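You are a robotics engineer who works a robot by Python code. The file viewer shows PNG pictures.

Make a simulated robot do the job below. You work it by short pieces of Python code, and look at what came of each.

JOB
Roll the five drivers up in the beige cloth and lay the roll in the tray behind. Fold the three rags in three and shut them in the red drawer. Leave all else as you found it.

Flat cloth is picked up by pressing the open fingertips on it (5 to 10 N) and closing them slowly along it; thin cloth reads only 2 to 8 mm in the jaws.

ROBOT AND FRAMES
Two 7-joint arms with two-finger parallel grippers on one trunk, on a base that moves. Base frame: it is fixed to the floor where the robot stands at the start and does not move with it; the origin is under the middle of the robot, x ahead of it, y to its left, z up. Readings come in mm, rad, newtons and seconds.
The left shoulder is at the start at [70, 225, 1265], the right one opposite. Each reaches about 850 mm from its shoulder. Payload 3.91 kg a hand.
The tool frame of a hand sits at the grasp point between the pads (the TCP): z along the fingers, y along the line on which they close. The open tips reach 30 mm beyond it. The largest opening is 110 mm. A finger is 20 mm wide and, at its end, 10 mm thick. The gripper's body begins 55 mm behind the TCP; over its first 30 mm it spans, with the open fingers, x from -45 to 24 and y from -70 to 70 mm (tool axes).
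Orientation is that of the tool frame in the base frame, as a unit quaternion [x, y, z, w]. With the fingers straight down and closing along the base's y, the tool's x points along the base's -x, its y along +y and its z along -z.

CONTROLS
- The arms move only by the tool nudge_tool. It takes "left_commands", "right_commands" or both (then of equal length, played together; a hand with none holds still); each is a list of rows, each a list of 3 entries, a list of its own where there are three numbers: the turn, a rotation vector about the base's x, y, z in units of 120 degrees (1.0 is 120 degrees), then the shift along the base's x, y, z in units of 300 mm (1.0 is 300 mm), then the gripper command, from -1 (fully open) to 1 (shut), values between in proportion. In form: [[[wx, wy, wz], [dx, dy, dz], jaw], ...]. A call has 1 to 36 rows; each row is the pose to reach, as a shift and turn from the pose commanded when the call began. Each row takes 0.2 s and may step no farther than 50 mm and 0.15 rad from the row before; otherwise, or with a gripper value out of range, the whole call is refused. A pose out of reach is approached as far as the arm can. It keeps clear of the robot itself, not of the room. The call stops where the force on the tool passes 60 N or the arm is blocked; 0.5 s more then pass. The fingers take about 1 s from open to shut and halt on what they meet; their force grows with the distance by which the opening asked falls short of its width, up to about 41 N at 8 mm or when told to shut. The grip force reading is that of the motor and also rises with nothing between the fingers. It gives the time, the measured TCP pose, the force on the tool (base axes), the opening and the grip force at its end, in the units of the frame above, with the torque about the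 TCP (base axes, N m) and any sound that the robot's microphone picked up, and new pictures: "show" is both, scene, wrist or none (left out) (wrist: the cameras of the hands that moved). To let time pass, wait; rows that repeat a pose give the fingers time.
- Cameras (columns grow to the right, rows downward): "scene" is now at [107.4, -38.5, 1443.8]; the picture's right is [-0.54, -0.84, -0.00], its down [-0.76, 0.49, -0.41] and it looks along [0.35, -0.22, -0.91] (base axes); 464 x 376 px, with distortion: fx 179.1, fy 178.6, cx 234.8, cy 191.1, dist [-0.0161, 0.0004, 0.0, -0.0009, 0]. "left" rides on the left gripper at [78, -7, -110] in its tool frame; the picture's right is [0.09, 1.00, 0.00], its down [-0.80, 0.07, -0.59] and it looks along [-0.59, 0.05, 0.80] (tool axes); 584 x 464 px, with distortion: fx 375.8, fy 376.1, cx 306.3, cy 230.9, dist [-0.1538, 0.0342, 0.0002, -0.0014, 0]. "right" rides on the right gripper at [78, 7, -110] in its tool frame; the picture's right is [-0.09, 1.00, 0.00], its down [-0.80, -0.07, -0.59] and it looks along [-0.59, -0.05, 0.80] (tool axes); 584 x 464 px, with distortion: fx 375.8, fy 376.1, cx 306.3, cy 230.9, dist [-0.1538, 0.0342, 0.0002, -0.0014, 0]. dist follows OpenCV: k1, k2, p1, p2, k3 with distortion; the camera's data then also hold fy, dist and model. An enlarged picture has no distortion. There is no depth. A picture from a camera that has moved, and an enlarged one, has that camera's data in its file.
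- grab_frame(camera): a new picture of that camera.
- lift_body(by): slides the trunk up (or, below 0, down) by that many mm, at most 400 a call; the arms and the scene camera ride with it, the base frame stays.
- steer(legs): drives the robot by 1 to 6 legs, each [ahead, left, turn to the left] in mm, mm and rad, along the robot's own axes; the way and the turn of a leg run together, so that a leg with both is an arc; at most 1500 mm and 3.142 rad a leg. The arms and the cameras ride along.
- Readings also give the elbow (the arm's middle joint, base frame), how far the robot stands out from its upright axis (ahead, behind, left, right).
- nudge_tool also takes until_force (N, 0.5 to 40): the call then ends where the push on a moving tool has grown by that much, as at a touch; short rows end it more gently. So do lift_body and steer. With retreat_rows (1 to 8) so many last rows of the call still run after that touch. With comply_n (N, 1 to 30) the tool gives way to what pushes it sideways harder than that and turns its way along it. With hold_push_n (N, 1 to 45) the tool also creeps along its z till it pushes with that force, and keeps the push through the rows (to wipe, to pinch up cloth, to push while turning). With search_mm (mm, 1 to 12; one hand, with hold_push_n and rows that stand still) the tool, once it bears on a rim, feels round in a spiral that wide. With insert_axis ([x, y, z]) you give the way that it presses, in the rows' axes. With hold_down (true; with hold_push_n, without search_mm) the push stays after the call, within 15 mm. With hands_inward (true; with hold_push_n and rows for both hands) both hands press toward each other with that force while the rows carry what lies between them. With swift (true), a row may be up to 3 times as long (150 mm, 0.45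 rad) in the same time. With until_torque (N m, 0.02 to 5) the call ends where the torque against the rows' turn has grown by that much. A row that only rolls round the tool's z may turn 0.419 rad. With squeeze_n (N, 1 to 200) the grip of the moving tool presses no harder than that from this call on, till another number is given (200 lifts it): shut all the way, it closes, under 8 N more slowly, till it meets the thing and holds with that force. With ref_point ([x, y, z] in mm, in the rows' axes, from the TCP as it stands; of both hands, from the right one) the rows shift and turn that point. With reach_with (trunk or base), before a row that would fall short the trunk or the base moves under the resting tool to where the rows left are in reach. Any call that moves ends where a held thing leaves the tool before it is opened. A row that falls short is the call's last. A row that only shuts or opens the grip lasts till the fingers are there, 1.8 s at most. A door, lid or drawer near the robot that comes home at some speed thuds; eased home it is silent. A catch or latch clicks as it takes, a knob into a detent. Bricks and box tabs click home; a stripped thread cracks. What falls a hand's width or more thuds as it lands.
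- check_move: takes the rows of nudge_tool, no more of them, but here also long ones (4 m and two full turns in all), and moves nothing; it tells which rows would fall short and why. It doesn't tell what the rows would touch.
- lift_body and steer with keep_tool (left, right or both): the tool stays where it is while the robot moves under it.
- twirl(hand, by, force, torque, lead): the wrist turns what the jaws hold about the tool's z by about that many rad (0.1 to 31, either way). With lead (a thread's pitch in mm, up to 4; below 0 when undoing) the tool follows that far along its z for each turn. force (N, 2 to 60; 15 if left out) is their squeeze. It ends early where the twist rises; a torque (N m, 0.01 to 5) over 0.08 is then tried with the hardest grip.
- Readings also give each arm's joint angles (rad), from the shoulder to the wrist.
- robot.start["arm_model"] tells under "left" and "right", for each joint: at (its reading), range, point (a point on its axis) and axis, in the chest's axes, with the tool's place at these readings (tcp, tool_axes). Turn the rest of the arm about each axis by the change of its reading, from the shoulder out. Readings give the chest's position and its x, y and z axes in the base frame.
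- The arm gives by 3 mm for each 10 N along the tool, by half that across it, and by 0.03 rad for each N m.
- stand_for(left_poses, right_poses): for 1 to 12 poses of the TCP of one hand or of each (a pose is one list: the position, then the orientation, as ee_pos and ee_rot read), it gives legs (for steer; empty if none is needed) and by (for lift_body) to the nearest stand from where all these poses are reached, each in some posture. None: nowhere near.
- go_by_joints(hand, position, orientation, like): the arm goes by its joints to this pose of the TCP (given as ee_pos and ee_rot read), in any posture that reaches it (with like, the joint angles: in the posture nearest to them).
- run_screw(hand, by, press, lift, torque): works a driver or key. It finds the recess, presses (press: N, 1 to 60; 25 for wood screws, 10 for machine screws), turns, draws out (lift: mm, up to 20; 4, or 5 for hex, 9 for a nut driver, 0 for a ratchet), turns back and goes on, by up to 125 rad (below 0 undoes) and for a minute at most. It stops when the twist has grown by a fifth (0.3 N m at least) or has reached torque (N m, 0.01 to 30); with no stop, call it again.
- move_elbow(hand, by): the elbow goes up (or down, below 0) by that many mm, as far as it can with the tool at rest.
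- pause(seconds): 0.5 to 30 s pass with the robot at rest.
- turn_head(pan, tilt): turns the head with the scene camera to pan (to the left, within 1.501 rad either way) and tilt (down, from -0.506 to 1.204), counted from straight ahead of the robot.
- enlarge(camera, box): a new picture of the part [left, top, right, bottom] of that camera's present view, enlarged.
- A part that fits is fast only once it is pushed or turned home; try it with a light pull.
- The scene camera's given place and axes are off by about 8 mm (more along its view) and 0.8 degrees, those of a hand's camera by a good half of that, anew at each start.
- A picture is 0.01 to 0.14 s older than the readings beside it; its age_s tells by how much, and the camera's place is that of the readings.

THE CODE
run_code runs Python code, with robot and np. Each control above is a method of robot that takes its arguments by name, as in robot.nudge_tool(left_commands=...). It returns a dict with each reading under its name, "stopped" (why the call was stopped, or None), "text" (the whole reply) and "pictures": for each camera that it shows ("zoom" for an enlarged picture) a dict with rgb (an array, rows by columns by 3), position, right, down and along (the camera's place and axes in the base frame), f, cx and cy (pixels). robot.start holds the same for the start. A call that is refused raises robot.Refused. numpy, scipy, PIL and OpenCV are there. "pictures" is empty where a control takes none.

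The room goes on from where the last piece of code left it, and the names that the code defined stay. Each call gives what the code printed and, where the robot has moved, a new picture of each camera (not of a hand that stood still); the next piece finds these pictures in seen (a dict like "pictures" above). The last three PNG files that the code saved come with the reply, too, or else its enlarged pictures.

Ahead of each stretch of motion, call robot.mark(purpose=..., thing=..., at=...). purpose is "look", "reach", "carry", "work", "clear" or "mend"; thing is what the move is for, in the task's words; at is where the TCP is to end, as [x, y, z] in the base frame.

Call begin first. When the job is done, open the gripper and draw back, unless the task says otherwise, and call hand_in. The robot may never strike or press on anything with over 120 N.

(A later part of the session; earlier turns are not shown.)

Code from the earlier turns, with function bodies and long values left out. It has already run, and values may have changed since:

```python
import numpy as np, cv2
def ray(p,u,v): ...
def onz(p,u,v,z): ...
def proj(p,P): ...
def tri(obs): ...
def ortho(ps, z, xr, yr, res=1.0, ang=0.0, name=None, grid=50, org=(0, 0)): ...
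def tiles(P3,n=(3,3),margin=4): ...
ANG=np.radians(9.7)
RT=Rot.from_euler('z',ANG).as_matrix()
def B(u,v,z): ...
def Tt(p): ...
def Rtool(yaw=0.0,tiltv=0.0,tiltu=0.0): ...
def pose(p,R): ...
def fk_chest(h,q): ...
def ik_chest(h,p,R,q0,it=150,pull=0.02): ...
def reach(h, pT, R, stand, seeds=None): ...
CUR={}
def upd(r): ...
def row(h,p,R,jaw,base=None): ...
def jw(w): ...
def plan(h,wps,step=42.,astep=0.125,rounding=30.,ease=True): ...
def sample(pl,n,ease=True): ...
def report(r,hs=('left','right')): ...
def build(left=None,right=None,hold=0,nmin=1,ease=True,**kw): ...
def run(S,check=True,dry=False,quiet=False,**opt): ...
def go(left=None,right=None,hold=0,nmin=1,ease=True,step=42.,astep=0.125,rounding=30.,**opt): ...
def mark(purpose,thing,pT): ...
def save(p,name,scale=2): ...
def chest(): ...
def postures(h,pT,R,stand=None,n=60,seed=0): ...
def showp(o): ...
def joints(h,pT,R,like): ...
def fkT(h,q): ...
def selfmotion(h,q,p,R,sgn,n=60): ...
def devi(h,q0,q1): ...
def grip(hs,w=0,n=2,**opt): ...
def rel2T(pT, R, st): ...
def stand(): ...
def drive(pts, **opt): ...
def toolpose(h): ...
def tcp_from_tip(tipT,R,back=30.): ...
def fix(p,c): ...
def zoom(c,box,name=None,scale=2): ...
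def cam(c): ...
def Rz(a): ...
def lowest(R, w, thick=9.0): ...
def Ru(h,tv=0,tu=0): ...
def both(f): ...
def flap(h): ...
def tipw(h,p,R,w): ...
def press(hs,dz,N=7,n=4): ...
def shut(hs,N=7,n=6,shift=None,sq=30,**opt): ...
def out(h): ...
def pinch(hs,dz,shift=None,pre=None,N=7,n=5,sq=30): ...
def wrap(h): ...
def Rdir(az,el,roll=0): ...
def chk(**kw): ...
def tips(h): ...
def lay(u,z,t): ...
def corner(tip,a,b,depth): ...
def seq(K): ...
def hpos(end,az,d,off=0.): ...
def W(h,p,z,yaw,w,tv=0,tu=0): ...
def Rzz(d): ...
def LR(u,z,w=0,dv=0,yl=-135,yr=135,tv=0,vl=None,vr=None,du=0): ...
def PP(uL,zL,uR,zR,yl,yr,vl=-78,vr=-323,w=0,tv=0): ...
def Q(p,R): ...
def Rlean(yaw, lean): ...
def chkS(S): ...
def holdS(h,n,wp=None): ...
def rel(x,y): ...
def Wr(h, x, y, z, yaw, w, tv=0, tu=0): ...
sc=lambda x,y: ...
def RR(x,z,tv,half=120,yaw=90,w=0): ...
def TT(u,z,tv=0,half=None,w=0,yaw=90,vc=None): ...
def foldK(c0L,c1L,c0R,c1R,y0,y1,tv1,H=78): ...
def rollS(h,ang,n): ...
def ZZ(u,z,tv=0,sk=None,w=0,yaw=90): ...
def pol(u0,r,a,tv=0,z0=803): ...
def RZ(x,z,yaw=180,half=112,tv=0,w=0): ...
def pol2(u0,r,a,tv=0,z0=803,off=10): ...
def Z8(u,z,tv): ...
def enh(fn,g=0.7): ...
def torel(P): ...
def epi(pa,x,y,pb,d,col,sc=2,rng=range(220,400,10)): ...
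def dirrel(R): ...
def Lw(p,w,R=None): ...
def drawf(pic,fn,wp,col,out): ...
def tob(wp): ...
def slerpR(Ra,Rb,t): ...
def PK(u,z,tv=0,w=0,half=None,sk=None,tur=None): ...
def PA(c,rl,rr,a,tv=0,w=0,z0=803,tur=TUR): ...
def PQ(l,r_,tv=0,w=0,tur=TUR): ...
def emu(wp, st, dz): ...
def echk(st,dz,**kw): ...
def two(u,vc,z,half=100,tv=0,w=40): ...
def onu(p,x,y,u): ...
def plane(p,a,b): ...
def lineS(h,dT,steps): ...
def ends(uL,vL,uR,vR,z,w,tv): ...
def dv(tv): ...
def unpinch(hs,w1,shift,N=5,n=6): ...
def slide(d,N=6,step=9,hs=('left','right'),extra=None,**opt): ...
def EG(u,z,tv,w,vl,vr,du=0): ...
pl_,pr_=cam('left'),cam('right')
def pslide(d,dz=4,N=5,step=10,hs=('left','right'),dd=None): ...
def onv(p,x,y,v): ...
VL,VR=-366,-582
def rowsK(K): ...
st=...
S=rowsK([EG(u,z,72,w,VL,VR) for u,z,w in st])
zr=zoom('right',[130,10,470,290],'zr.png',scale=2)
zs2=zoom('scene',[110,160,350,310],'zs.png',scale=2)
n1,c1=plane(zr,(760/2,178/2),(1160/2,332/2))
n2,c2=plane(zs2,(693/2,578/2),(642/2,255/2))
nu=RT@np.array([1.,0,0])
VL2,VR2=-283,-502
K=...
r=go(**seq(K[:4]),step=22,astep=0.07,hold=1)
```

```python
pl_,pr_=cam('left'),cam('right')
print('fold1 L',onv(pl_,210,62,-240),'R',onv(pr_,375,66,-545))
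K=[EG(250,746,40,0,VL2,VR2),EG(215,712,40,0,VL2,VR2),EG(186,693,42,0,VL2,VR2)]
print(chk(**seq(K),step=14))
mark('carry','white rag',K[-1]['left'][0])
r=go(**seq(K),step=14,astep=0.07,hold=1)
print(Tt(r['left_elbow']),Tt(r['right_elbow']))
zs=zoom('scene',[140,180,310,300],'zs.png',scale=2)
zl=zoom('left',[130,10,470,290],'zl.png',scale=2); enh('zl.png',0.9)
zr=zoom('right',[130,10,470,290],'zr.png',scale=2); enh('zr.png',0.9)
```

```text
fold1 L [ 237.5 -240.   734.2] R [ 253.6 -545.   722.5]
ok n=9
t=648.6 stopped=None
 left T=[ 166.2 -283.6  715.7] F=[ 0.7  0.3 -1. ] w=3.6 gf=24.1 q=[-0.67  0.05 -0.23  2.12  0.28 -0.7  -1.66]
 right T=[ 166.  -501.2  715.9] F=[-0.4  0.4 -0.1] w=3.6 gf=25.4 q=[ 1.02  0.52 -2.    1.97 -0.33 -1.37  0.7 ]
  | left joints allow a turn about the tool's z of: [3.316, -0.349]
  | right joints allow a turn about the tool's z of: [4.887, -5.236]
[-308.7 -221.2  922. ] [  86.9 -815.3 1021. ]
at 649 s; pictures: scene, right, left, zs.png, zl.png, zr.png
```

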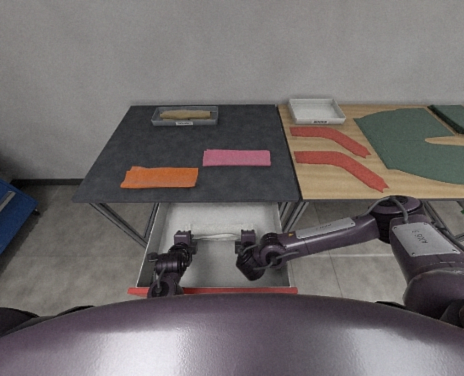

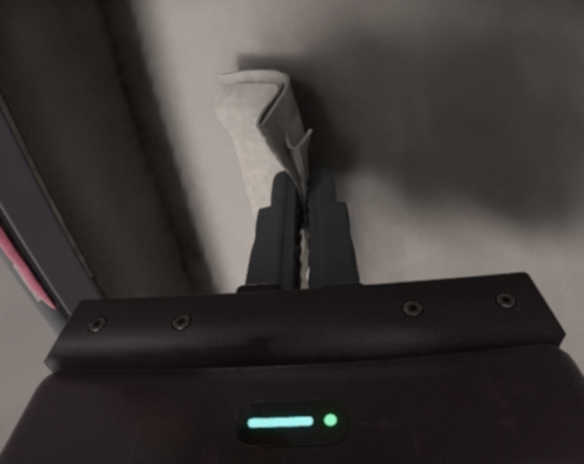

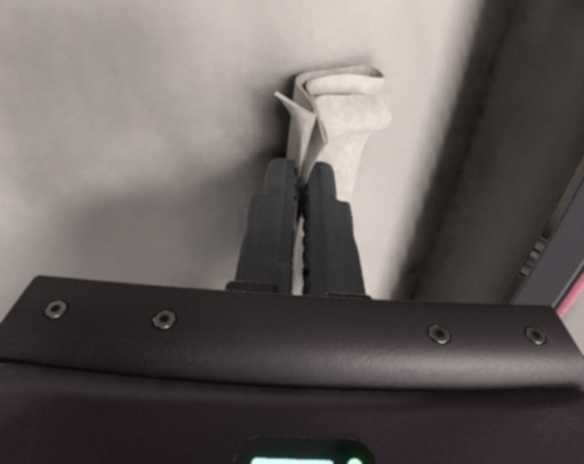

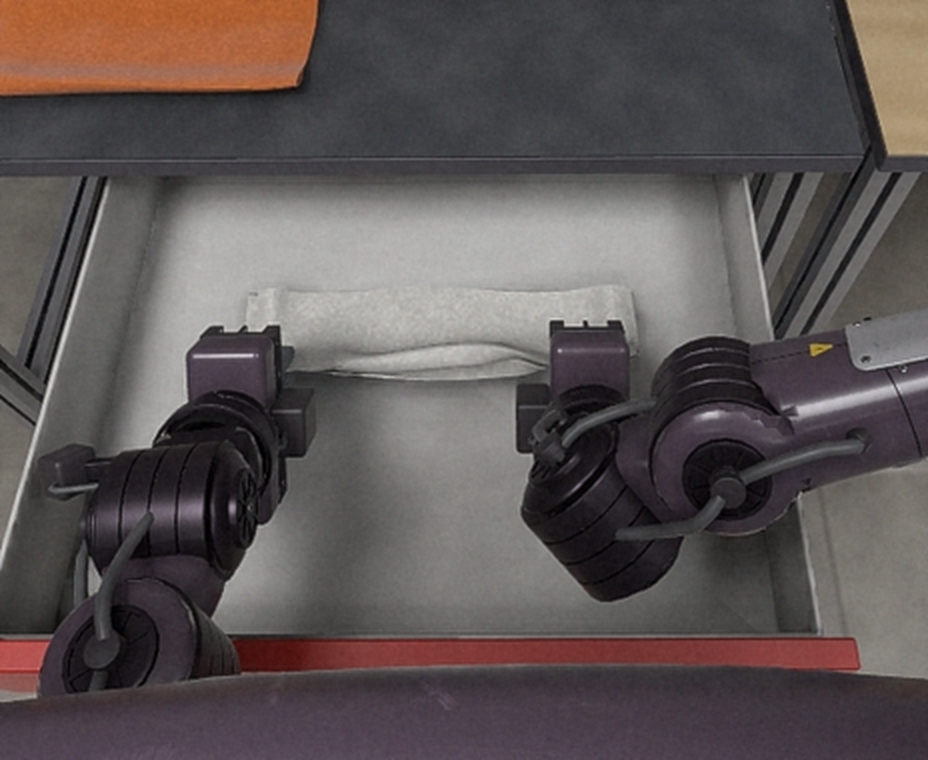

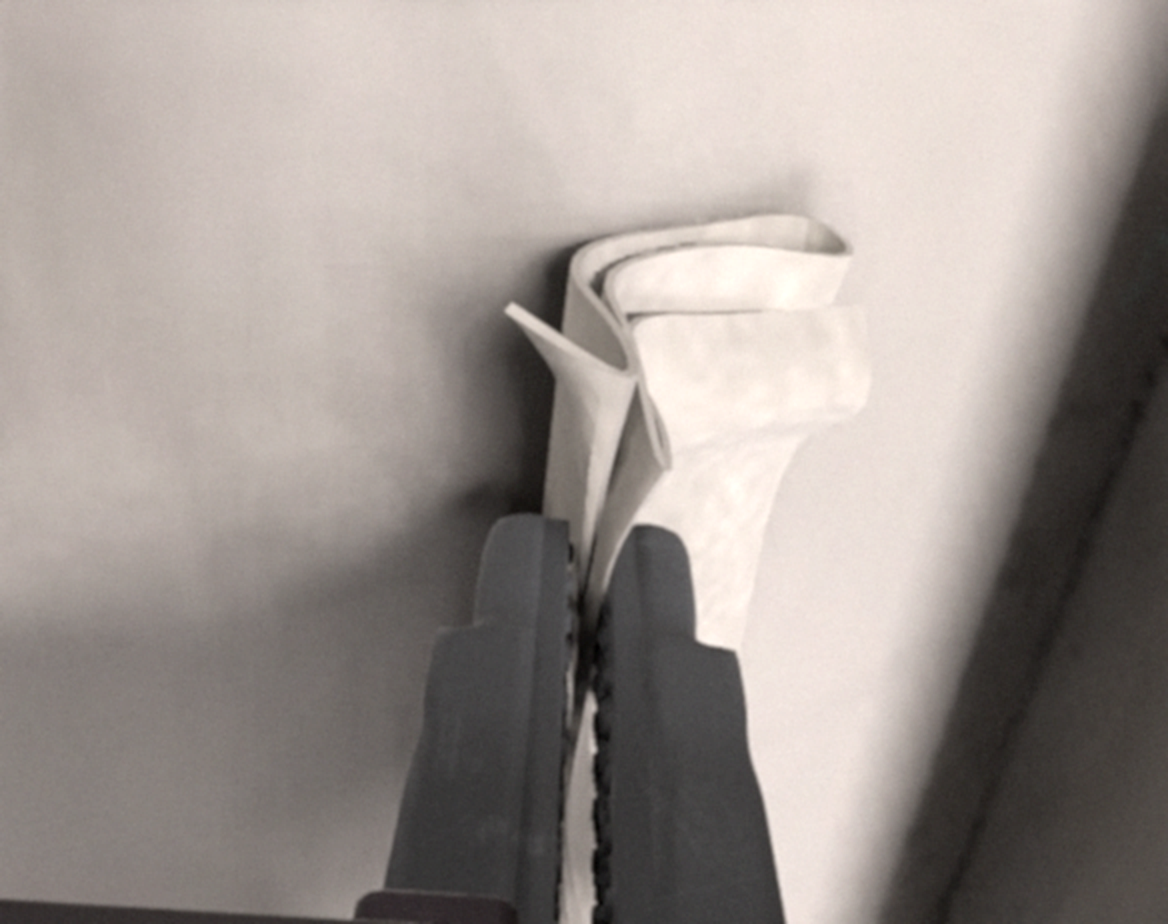

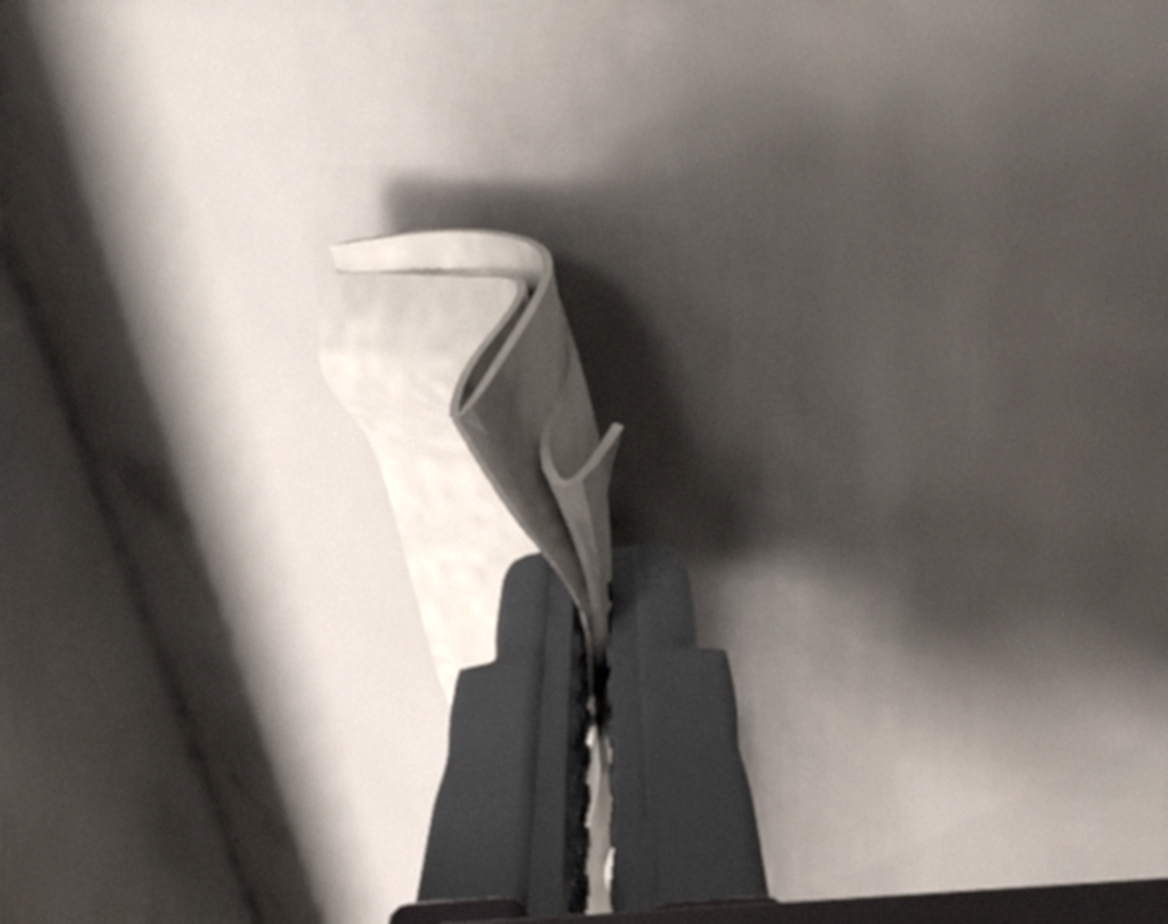

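```python
X,e=tri([(zl,850/2,250/2),(zs,248/2,294/2)]); print('fold1 L',Tt(X),e)
X,e=tri([(zr,333/2,245/2),(zs,633/2,291/2)]); print('fold1 R',Tt(X),e)
print(onv(zl,780/2,214/2,-238),onv(zl,850/2,250/2,-238),onv(zr,333/2,245/2,-541))
print('floor back line L',[np.round(Tt(onz(zl,x/2,y/2,z))) for x,y in[(1140,405),(950,890)] for z in(660,670)])
print('floor back line R',[np.round(Tt(onz(zr,x/2,y/2,z))) for x,y in[(10,265),(250,905)] for z in(660,670)])
```

```text
fold1 L [ 239.5 -250.2  684.7] [np.float64(3.9), np.float64(3.9)]
fold1 R [ 238.5 -544.9  687.3] [np.float64(0.2), np.float64(0.2)]
[ 212.5 -238.   695.7] [ 207.  -238.   711.5] [ 253.3 -541.   676.8]
floor back line L [array([ 438., -317.,  660.]), array([ 413., -308.,  670.]), array([ 432., -515.,  660.]), array([ 407., -492.,  670.])]
floor back line R [array([ 425., -517.,  660.]), array([ 399., -522.,  670.]), array([ 427., -278.,  660.]), array([ 401., -301.,  670.])]
at 649 s; pictures: none, as the robot has not moved
```

```python
Kr=[EG(180,688,43,0,VL2,VR2),EG(178,688,43,18,VL2,VR2),EG(176,689,43,20,VL2,VR2),EG(172,690,43,20,VL2,VR2)]
Ko=[EG(148,696,42,22,VL2,VR2),EG(140,735,40,22,VL2-3,VR2-3),EG(190,830,40,14,VL2-35,VR2-35)]
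print(chk(**seq(Kr+Ko),step=25))
mark('clear','white rag',Ko[-1]['left'][0])
r=run(rowsK(Kr),quiet=True)
r=go(**seq(Ko),step=24,rounding=15)
print(Tt(r['left_elbow']),Tt(r['right_elbow']))
zs=zoom('scene',[140,140,310,300],'zs.png',scale=2)
```

```text
ok n=9
t=655.9 stopped=None
 left T=[ 171.  -318.5  853.2] F=[-0.6  0.1 -0.9] w=13.6 gf=0.2 q=[ 0.37  0.93 -1.36  2.43  0.98 -1.38 -1.09]
 right T=[ 170.2 -537.5  853.2] F=[-1.6 -0.  -0.7] w=14.4 gf=0.0 q=[ 0.35  0.78 -1.09  2.37 -0.26 -1.54 -0.08]
  | left joints allow a turn about the tool's z of: [3.665, -4.363]
  | right joints allow a turn about the tool's z of: [3.84, -3.491]
[-65.6  -4.  989. ] [ -51. -880.  960.]
at 656 s; pictures: scene, right, left, zs.png
```

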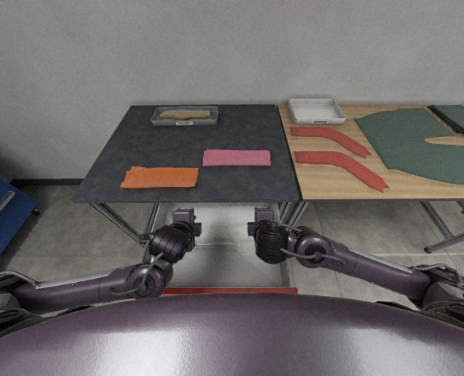

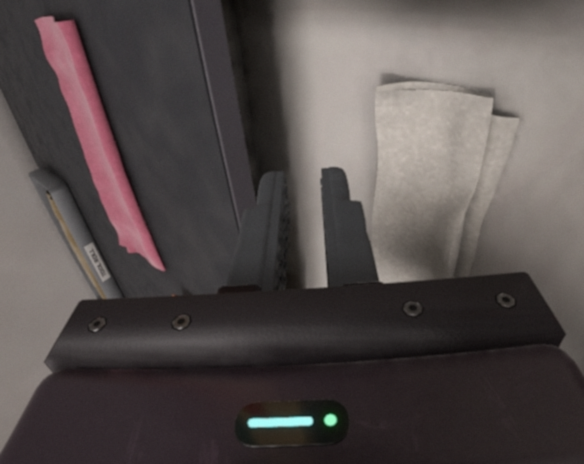

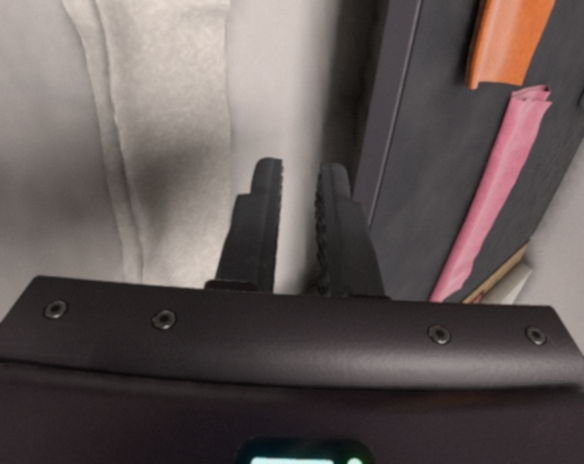

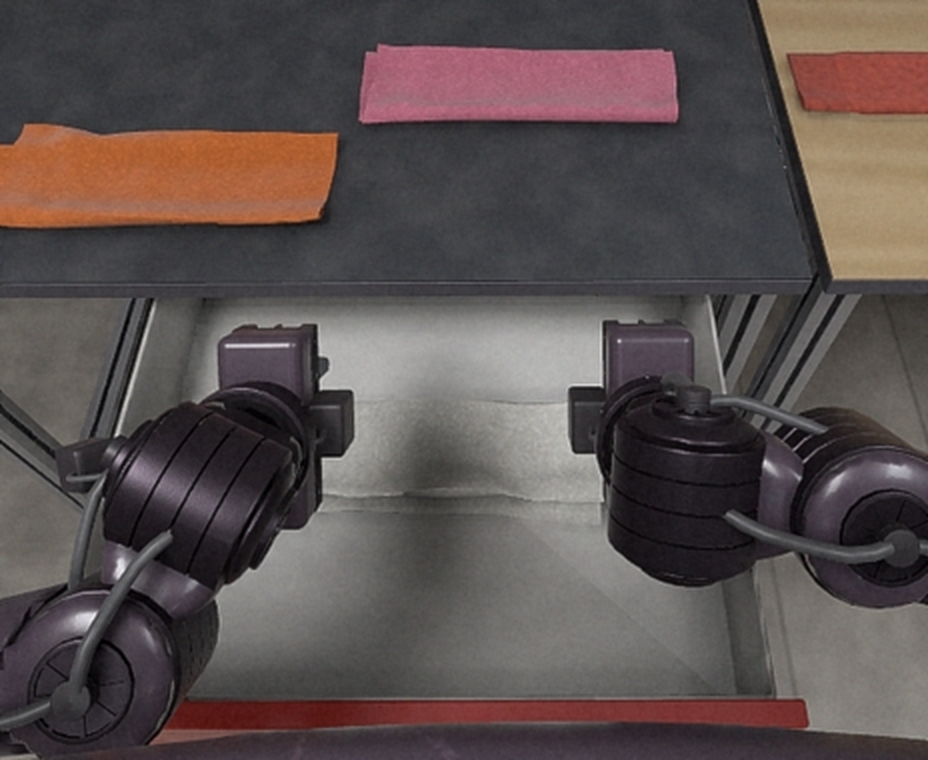

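```python
K=[EG(300,862,42,0,-345,-555),EG(470,858,45,0,-364,-572),EG(522,818,45,0,-366,-572)]
print(chk(**seq(K)))
mark('reach','pink rag',K[-1]['left'][0])
r=go(**seq(K)); upd(r); print(tips('left'),tips('right'),Tt(r['left_elbow']))
zl=zoom('left',[60,10,460,290],'zl.png',scale=2); enh('zl.png',0.9)
zr=zoom('right',[130,10,530,290],'zr.png',scale=2); enh('zr.png',0.9)
zs=zoom('scene',[140,140,310,300],'zs.png',scale=2)
```

```text
ok n=10
t=659.0 stopped=None
 left T=[ 501.8 -365.9  839.7] F=[-1.3 -0.2 -1. ] w=0.0 gf=24.4 q=[ 0.51 -0.12 -0.31  1.26  0.36 -1.   -1.6 ]
 right T=[ 500.2 -573.1  838.9] F=[-0.5 -0.6 -1.2] w=0.0 gf=15.3 q=[ 0.64  0.26 -0.61  1.31 -0.24 -1.04 -0.72]
  | left joints allow a turn about the tool's z of: [4.189, -0.175]
  | right joints allow a turn about the tool's z of: [1.745, -4.189]
[ 523.  -366.   818.5] [ 521.3 -573.1  817.5] [  22.  -274.6  920. ]
at 659 s; pictures: scene, right, left, zl.png, zr.png, zs.png
```

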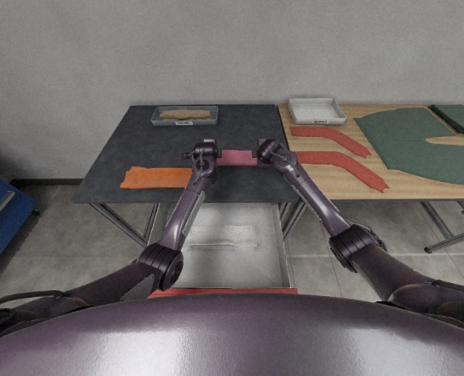

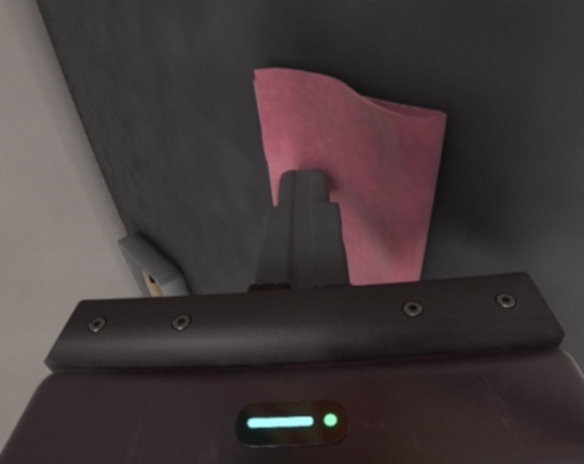

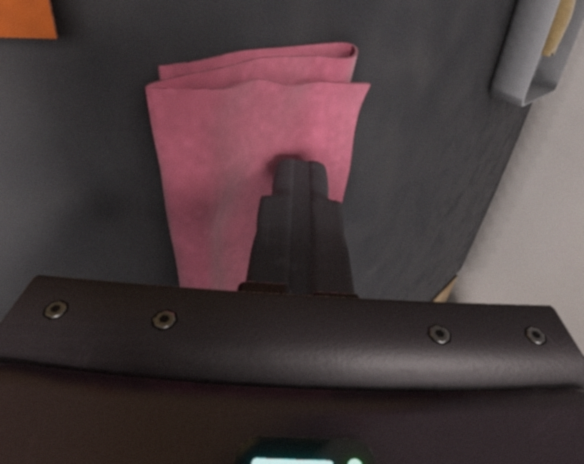

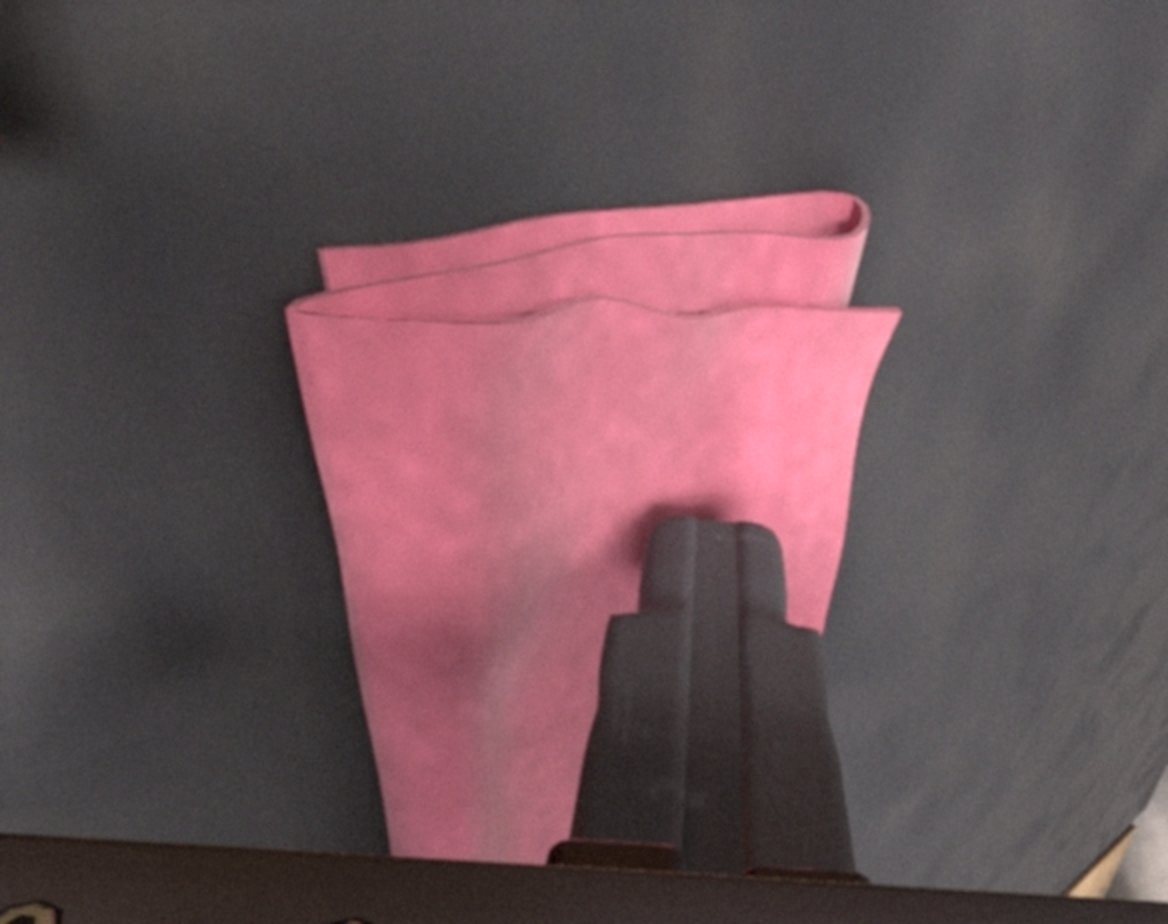

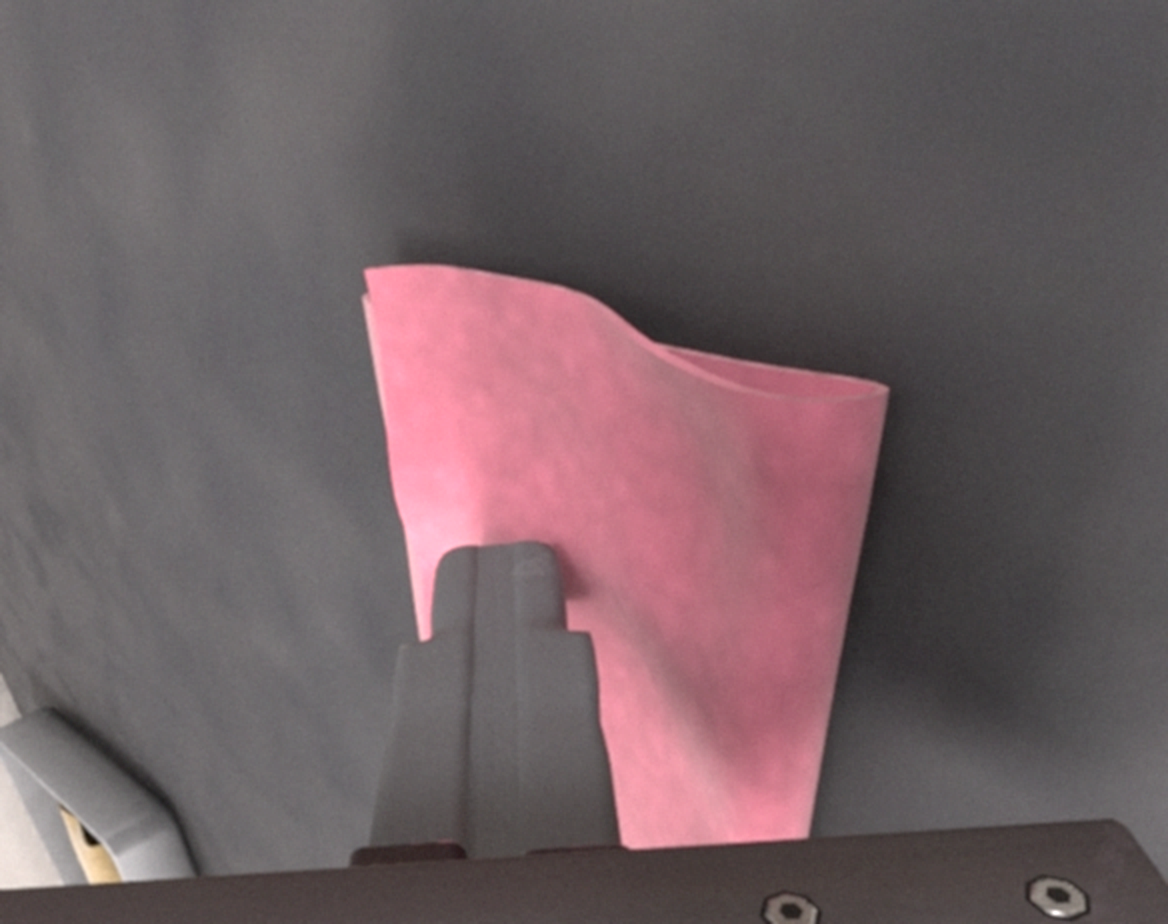

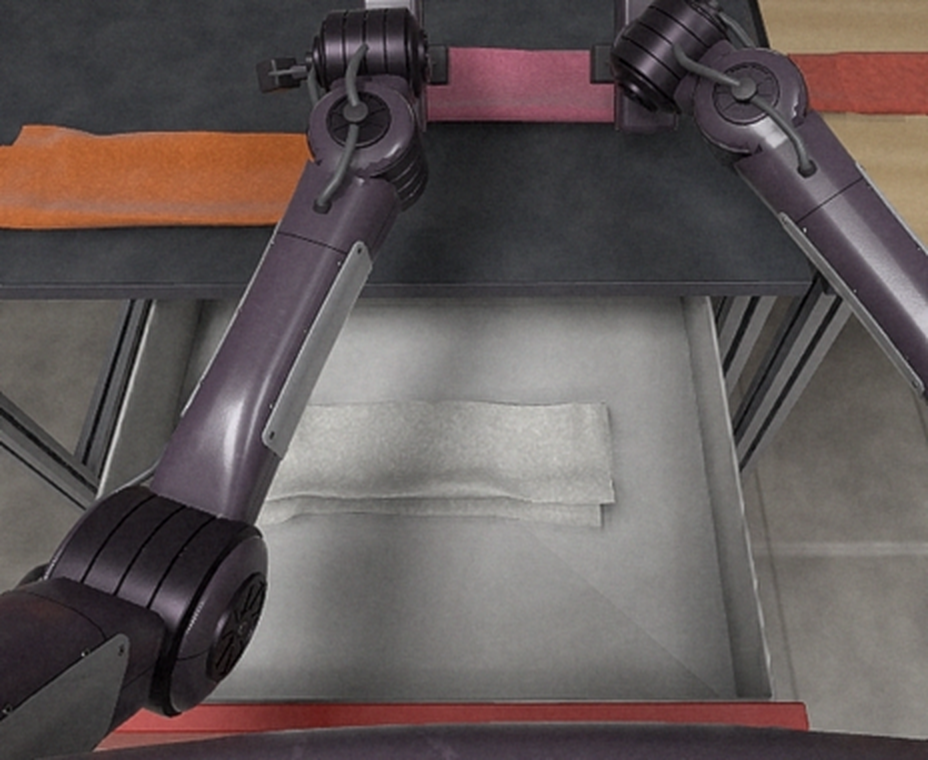

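```python
print('L bottom',Tt(onz(zl,318/2,248/2,801)),'fold2',[np.round(Tt(onz(zl,x/2,y/2,805))) for x,y in[(286,310),(340,570),(390,850)]])
print('R fold2',[np.round(Tt(onz(zr,x/2,y/2,805))) for x,y in[(889,388),(848,620),(808,835)]])
ortho([zs],675,(80,300),(-620,-280),0.4,ang=ANG,name='o.png',grid=50);
```

```text
L bottom [ 473.3 -317.7  801. ] fold2 [array([ 467., -323.,  805.]), array([ 468., -355.,  805.]), array([ 469., -406.,  805.])]
R fold2 [array([ 468., -614.,  805.]), array([ 469., -584.,  805.]), array([ 471., -544.,  805.])]
at 659 s; pictures: o.png
```

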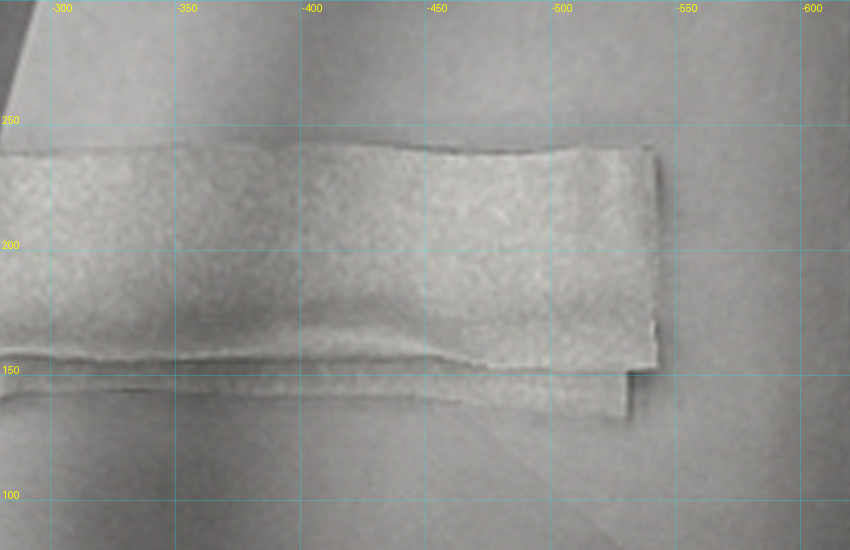

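```python
mark('carry','pink rag',Tt(CUR['left'][0])+[-202,0,-9])
r=pslide((-202,0,0),dz=8,step=15,dd={'left':(0,0,0),'right':(-5,0,0)})
print(tips('left'),tips('right'),Tt(r['left_elbow']),Tt(r['right_elbow']))
zl=zoom('left',[60,10,460,290],'zl.png',scale=2); enh('zl.png',0.9)
zr=zoom('right',[130,10,530,290],'zr.png',scale=2); enh('zr.png',0.9)
```

```text
t=663.1 stopped=None
 left T=[ 300.1 -365.2  830.3] F=[1.6 1.9 4.1] w=0.0 gf=24.8 q=[ 0.06  0.25 -0.72  1.98  0.81 -1.14 -1.63]
 right T=[ 294.2 -572.7  829.9] F=[0.6 0.8 5.2] w=0.0 gf=15.4 q=[ 0.29  0.69 -0.87  2.06  0.04 -1.24 -0.56]
  | left joints allow a turn about the tool's z of: [4.712, -0.873]
  | right joints allow a turn about the tool's z of: [2.793, -4.538]
[ 321.4 -365.3  809.3] [ 315.5 -572.7  808.8] [-106.6 -172.5  877. ] [ -57.  -861.7  942. ]
at 663 s; pictures: scene, right, left, zl.png, zr.png
```

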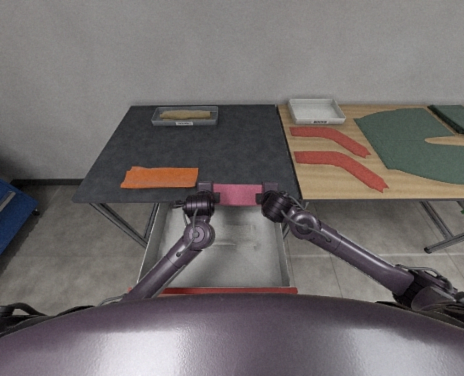

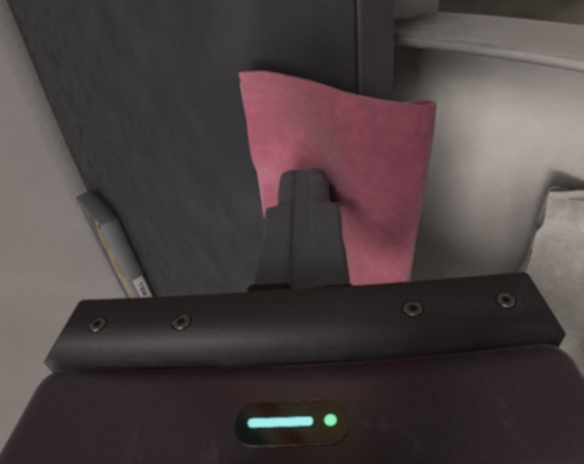

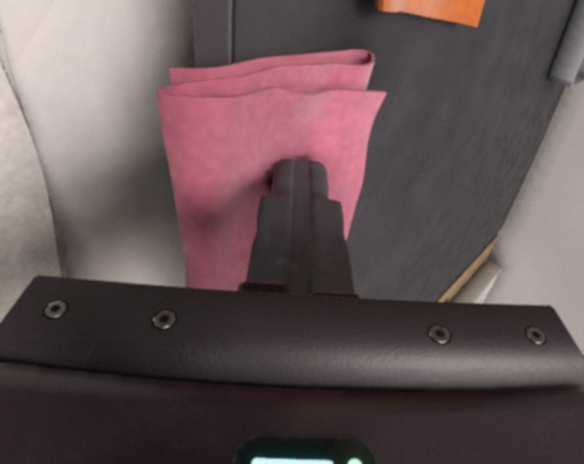

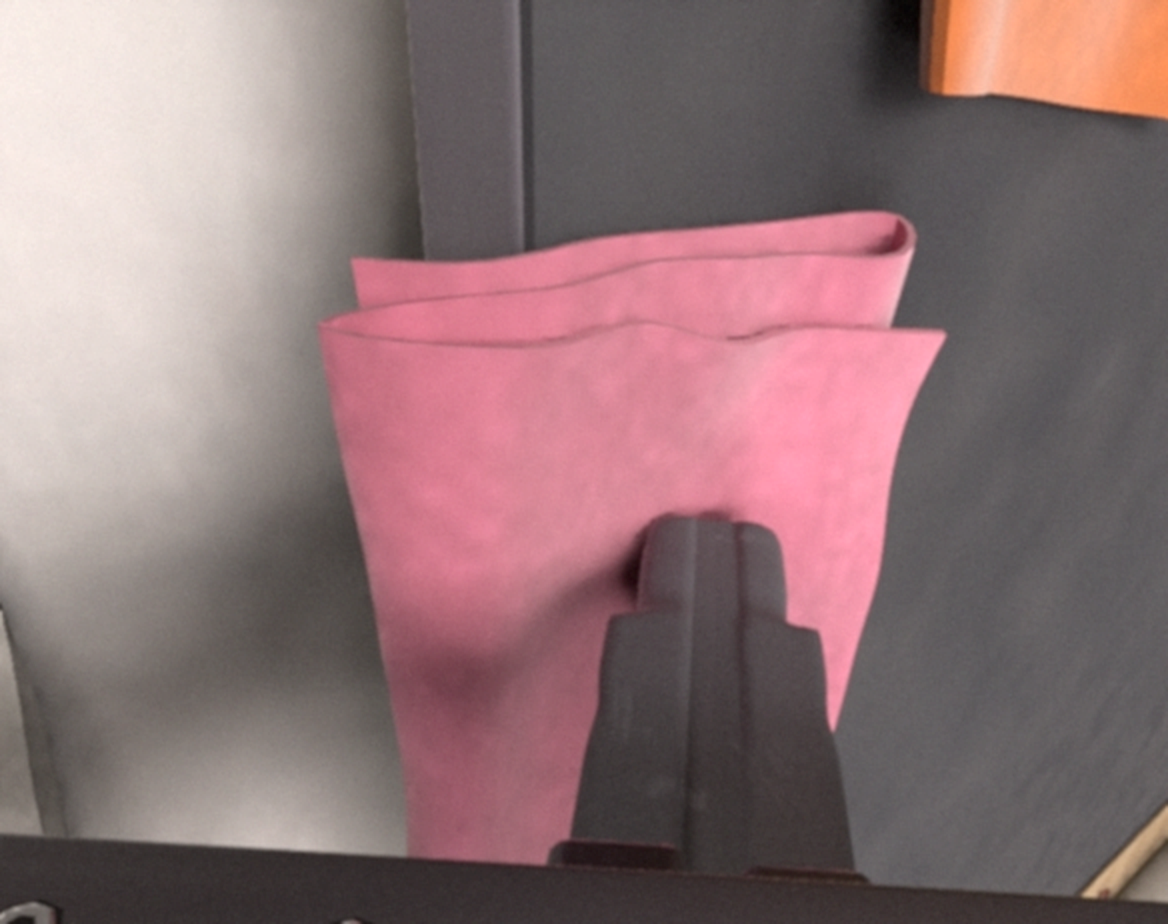

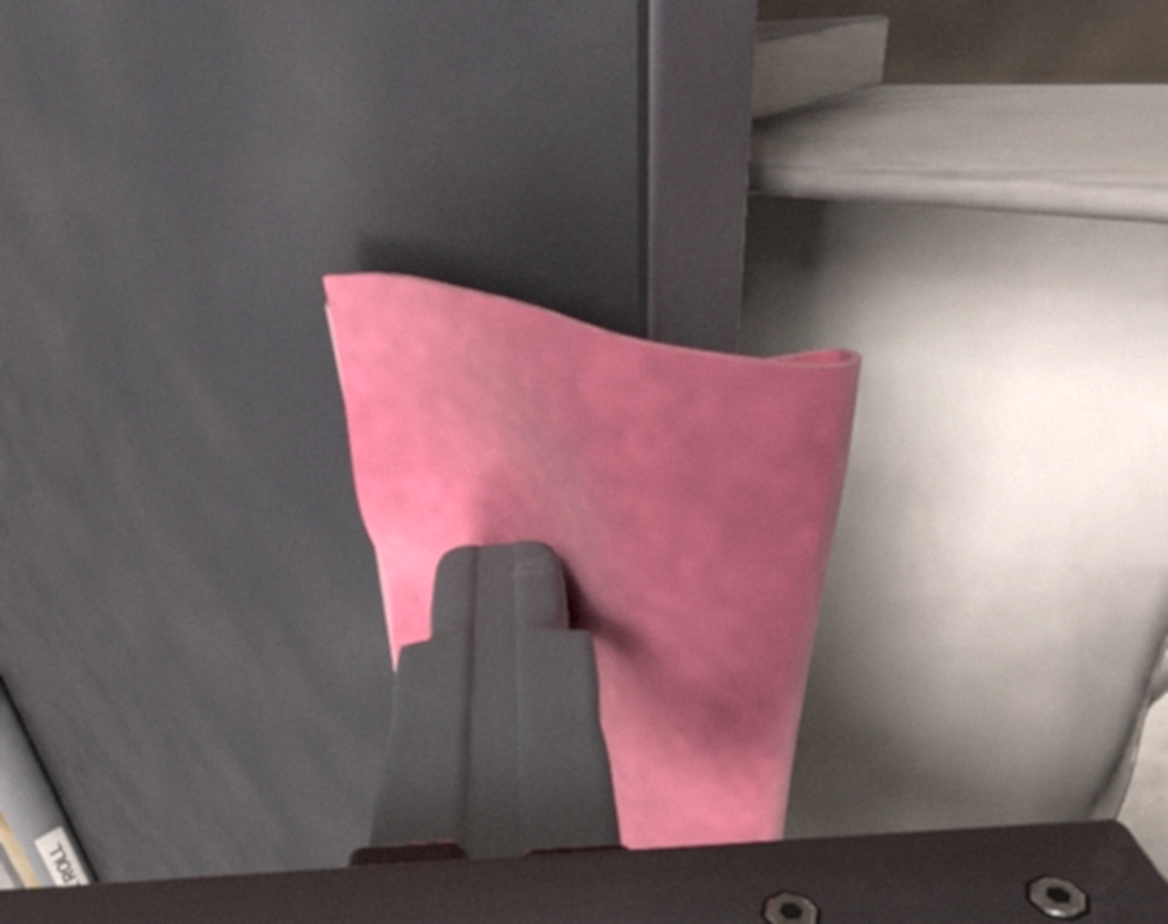

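```python
VL,VR=-360,-574
tl,tr=tips('left'),tips('right')
K=[dict(left=W('left',(tl[0]-2,tl[1]),826,-90,0,46),right=W('right',(tr[0]-2,tr[1]),826,90,0,46)),EG(284,840,55,24,-363,-573),EG(236,826,68,56,VL,VR),EG(238,816,72,60,VL,VR)]
print(chk(**seq(K+[EG(293,798,72,60,VL,VR)])))
mark('reach','pink rag',EG(293,798,72,60,VL,VR)['left'][0])
r=go(**seq(K),rounding=12,step=30,quiet=True); upd(r); print(tips('left'),tips('right'))
pl_,pr_=cam('left'),cam('right')
zl=zoom('left',[130,10,470,290],'zl.png',scale=2); enh('zl.png',0.9)
zr=zoom('right',[130,10,470,290],'zr.png',scale=2); enh('zr.png',0.9)
```

```text
ok n=7
[ 236.4 -360.6  812.1] [ 236.8 -573.6  811.7]
at 666 s; pictures: scene, right, left, zl.png, zr.png
```

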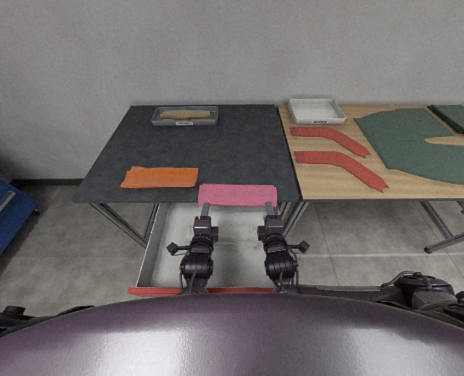

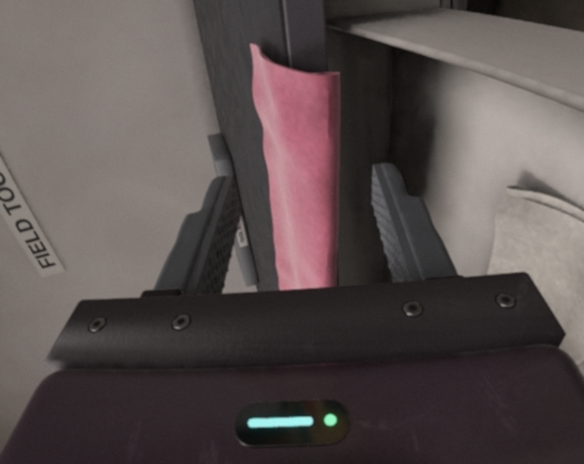

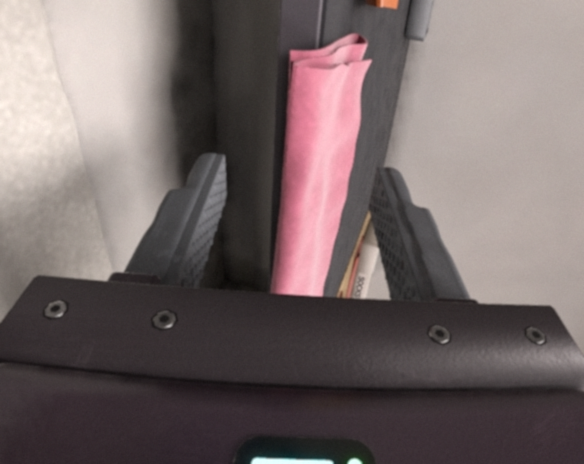

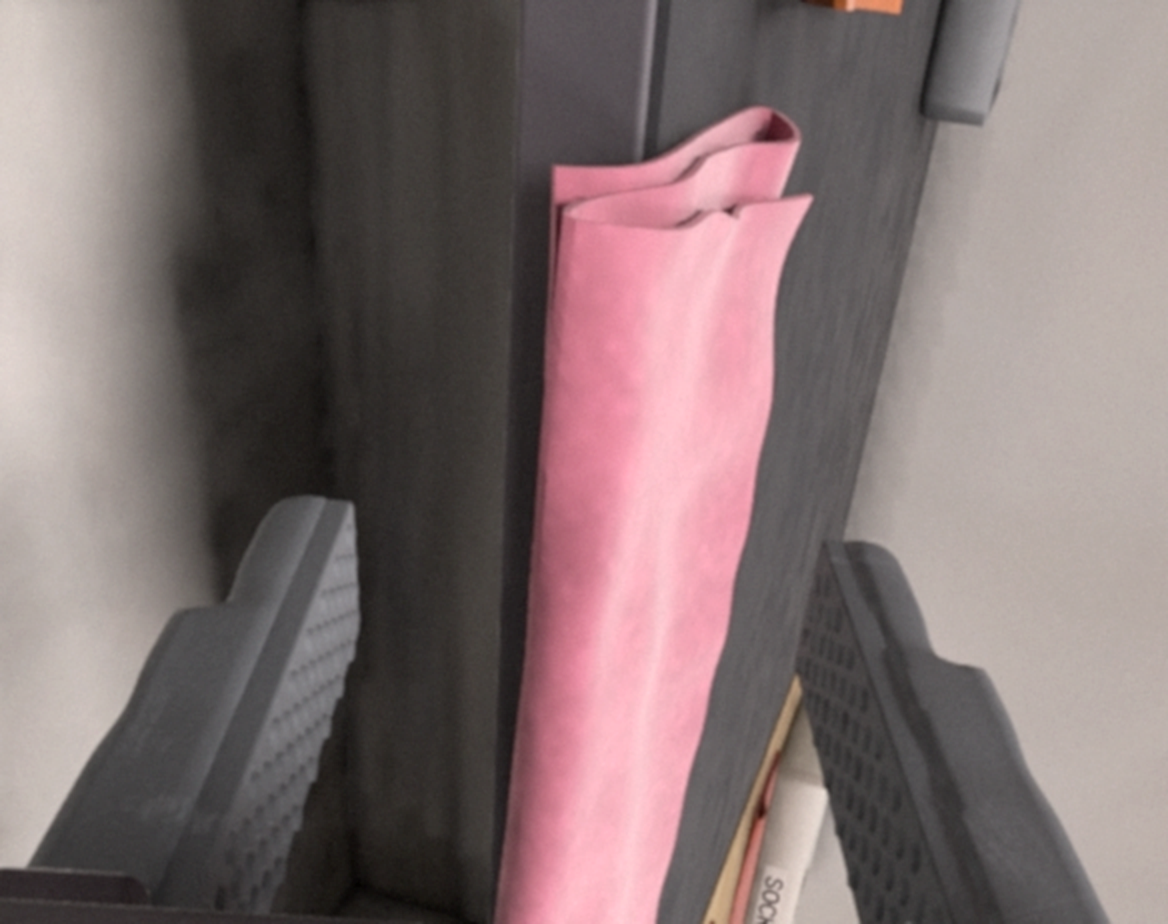

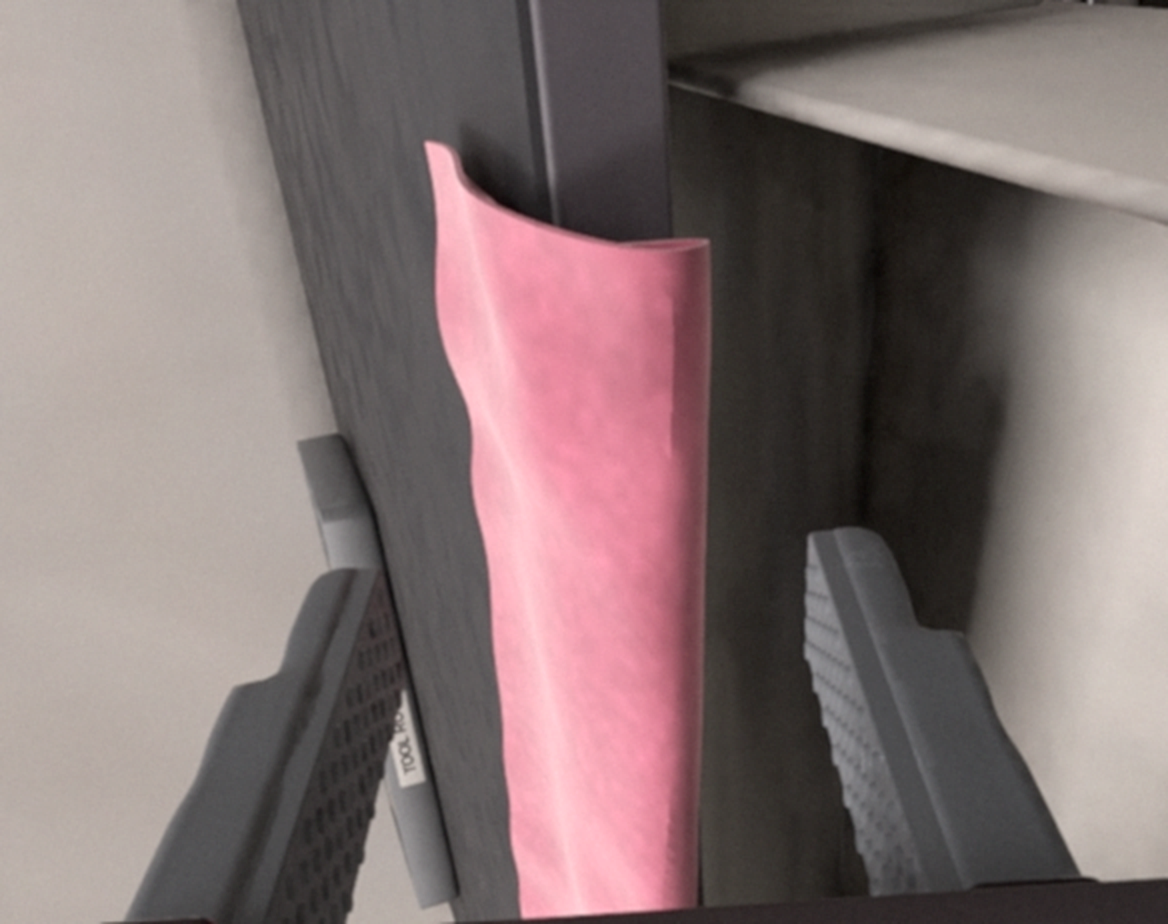

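```python
print('L bottom',onv(zl,553/2,166/2,-318),'fold2',onv(zl,563/2,210/2,-323),'R fold2',onv(zr,709/2,241/2,-614))
S=build(**seq([EG(268,804,72,58,VL,VR),EG(293,798,72,56,VL,VR)]),step=18)
st=[(292,798.5,48),(290,799,40),(288,800,32),(287,800.5,24),(288,801,16),(289.5,801.5,9),(290,802,0),(290,802,0)]
S2=rowsK([EG(u,z,72,w,VL,VR) for u,z,w in st])
for h in S: S[h]+=S2[h]
mark('work','pink rag',Tt(S['left'][-1][0]))
r=run(S,squeeze_n=30)
zl=zoom('left',[130,10,470,290],'zl.png',scale=2); enh('zl.png',0.9)
zr=zoom('right',[130,10,470,290],'zr.png',scale=2); enh('zr.png',0.9)
zs=zoom('scene',[185,175,295,225],'zs.png',scale=2)
```

```text
L bottom [ 280.5 -318.   788.7] fold2 [ 276.3 -323.   792.2] R fold2 [ 262.1 -614.   783. ]
t=669.6 stopped=None
 left T=[ 261.7 -360.9  811.9] F=[-1.6  0.8 -1.1] w=3.6 gf=10.5 q=[-0.02  0.49 -1.04  1.94  1.02 -0.46 -1.39]
 right T=[ 261.4 -574.6  811.5] F=[-0.9  1.  -1.2] w=12.4 gf=21.4 q=[ 0.26  0.67 -1.36  1.95  1.18 -0.62 -1.2 ]
  | left joints allow a turn about the tool's z of: [1.745, -3.84]
  | right joints allow a turn about the tool's z of: [4.712, -1.92]
at 670 s; pictures: scene, right, left, zl.png, zr.png, zs.png
```

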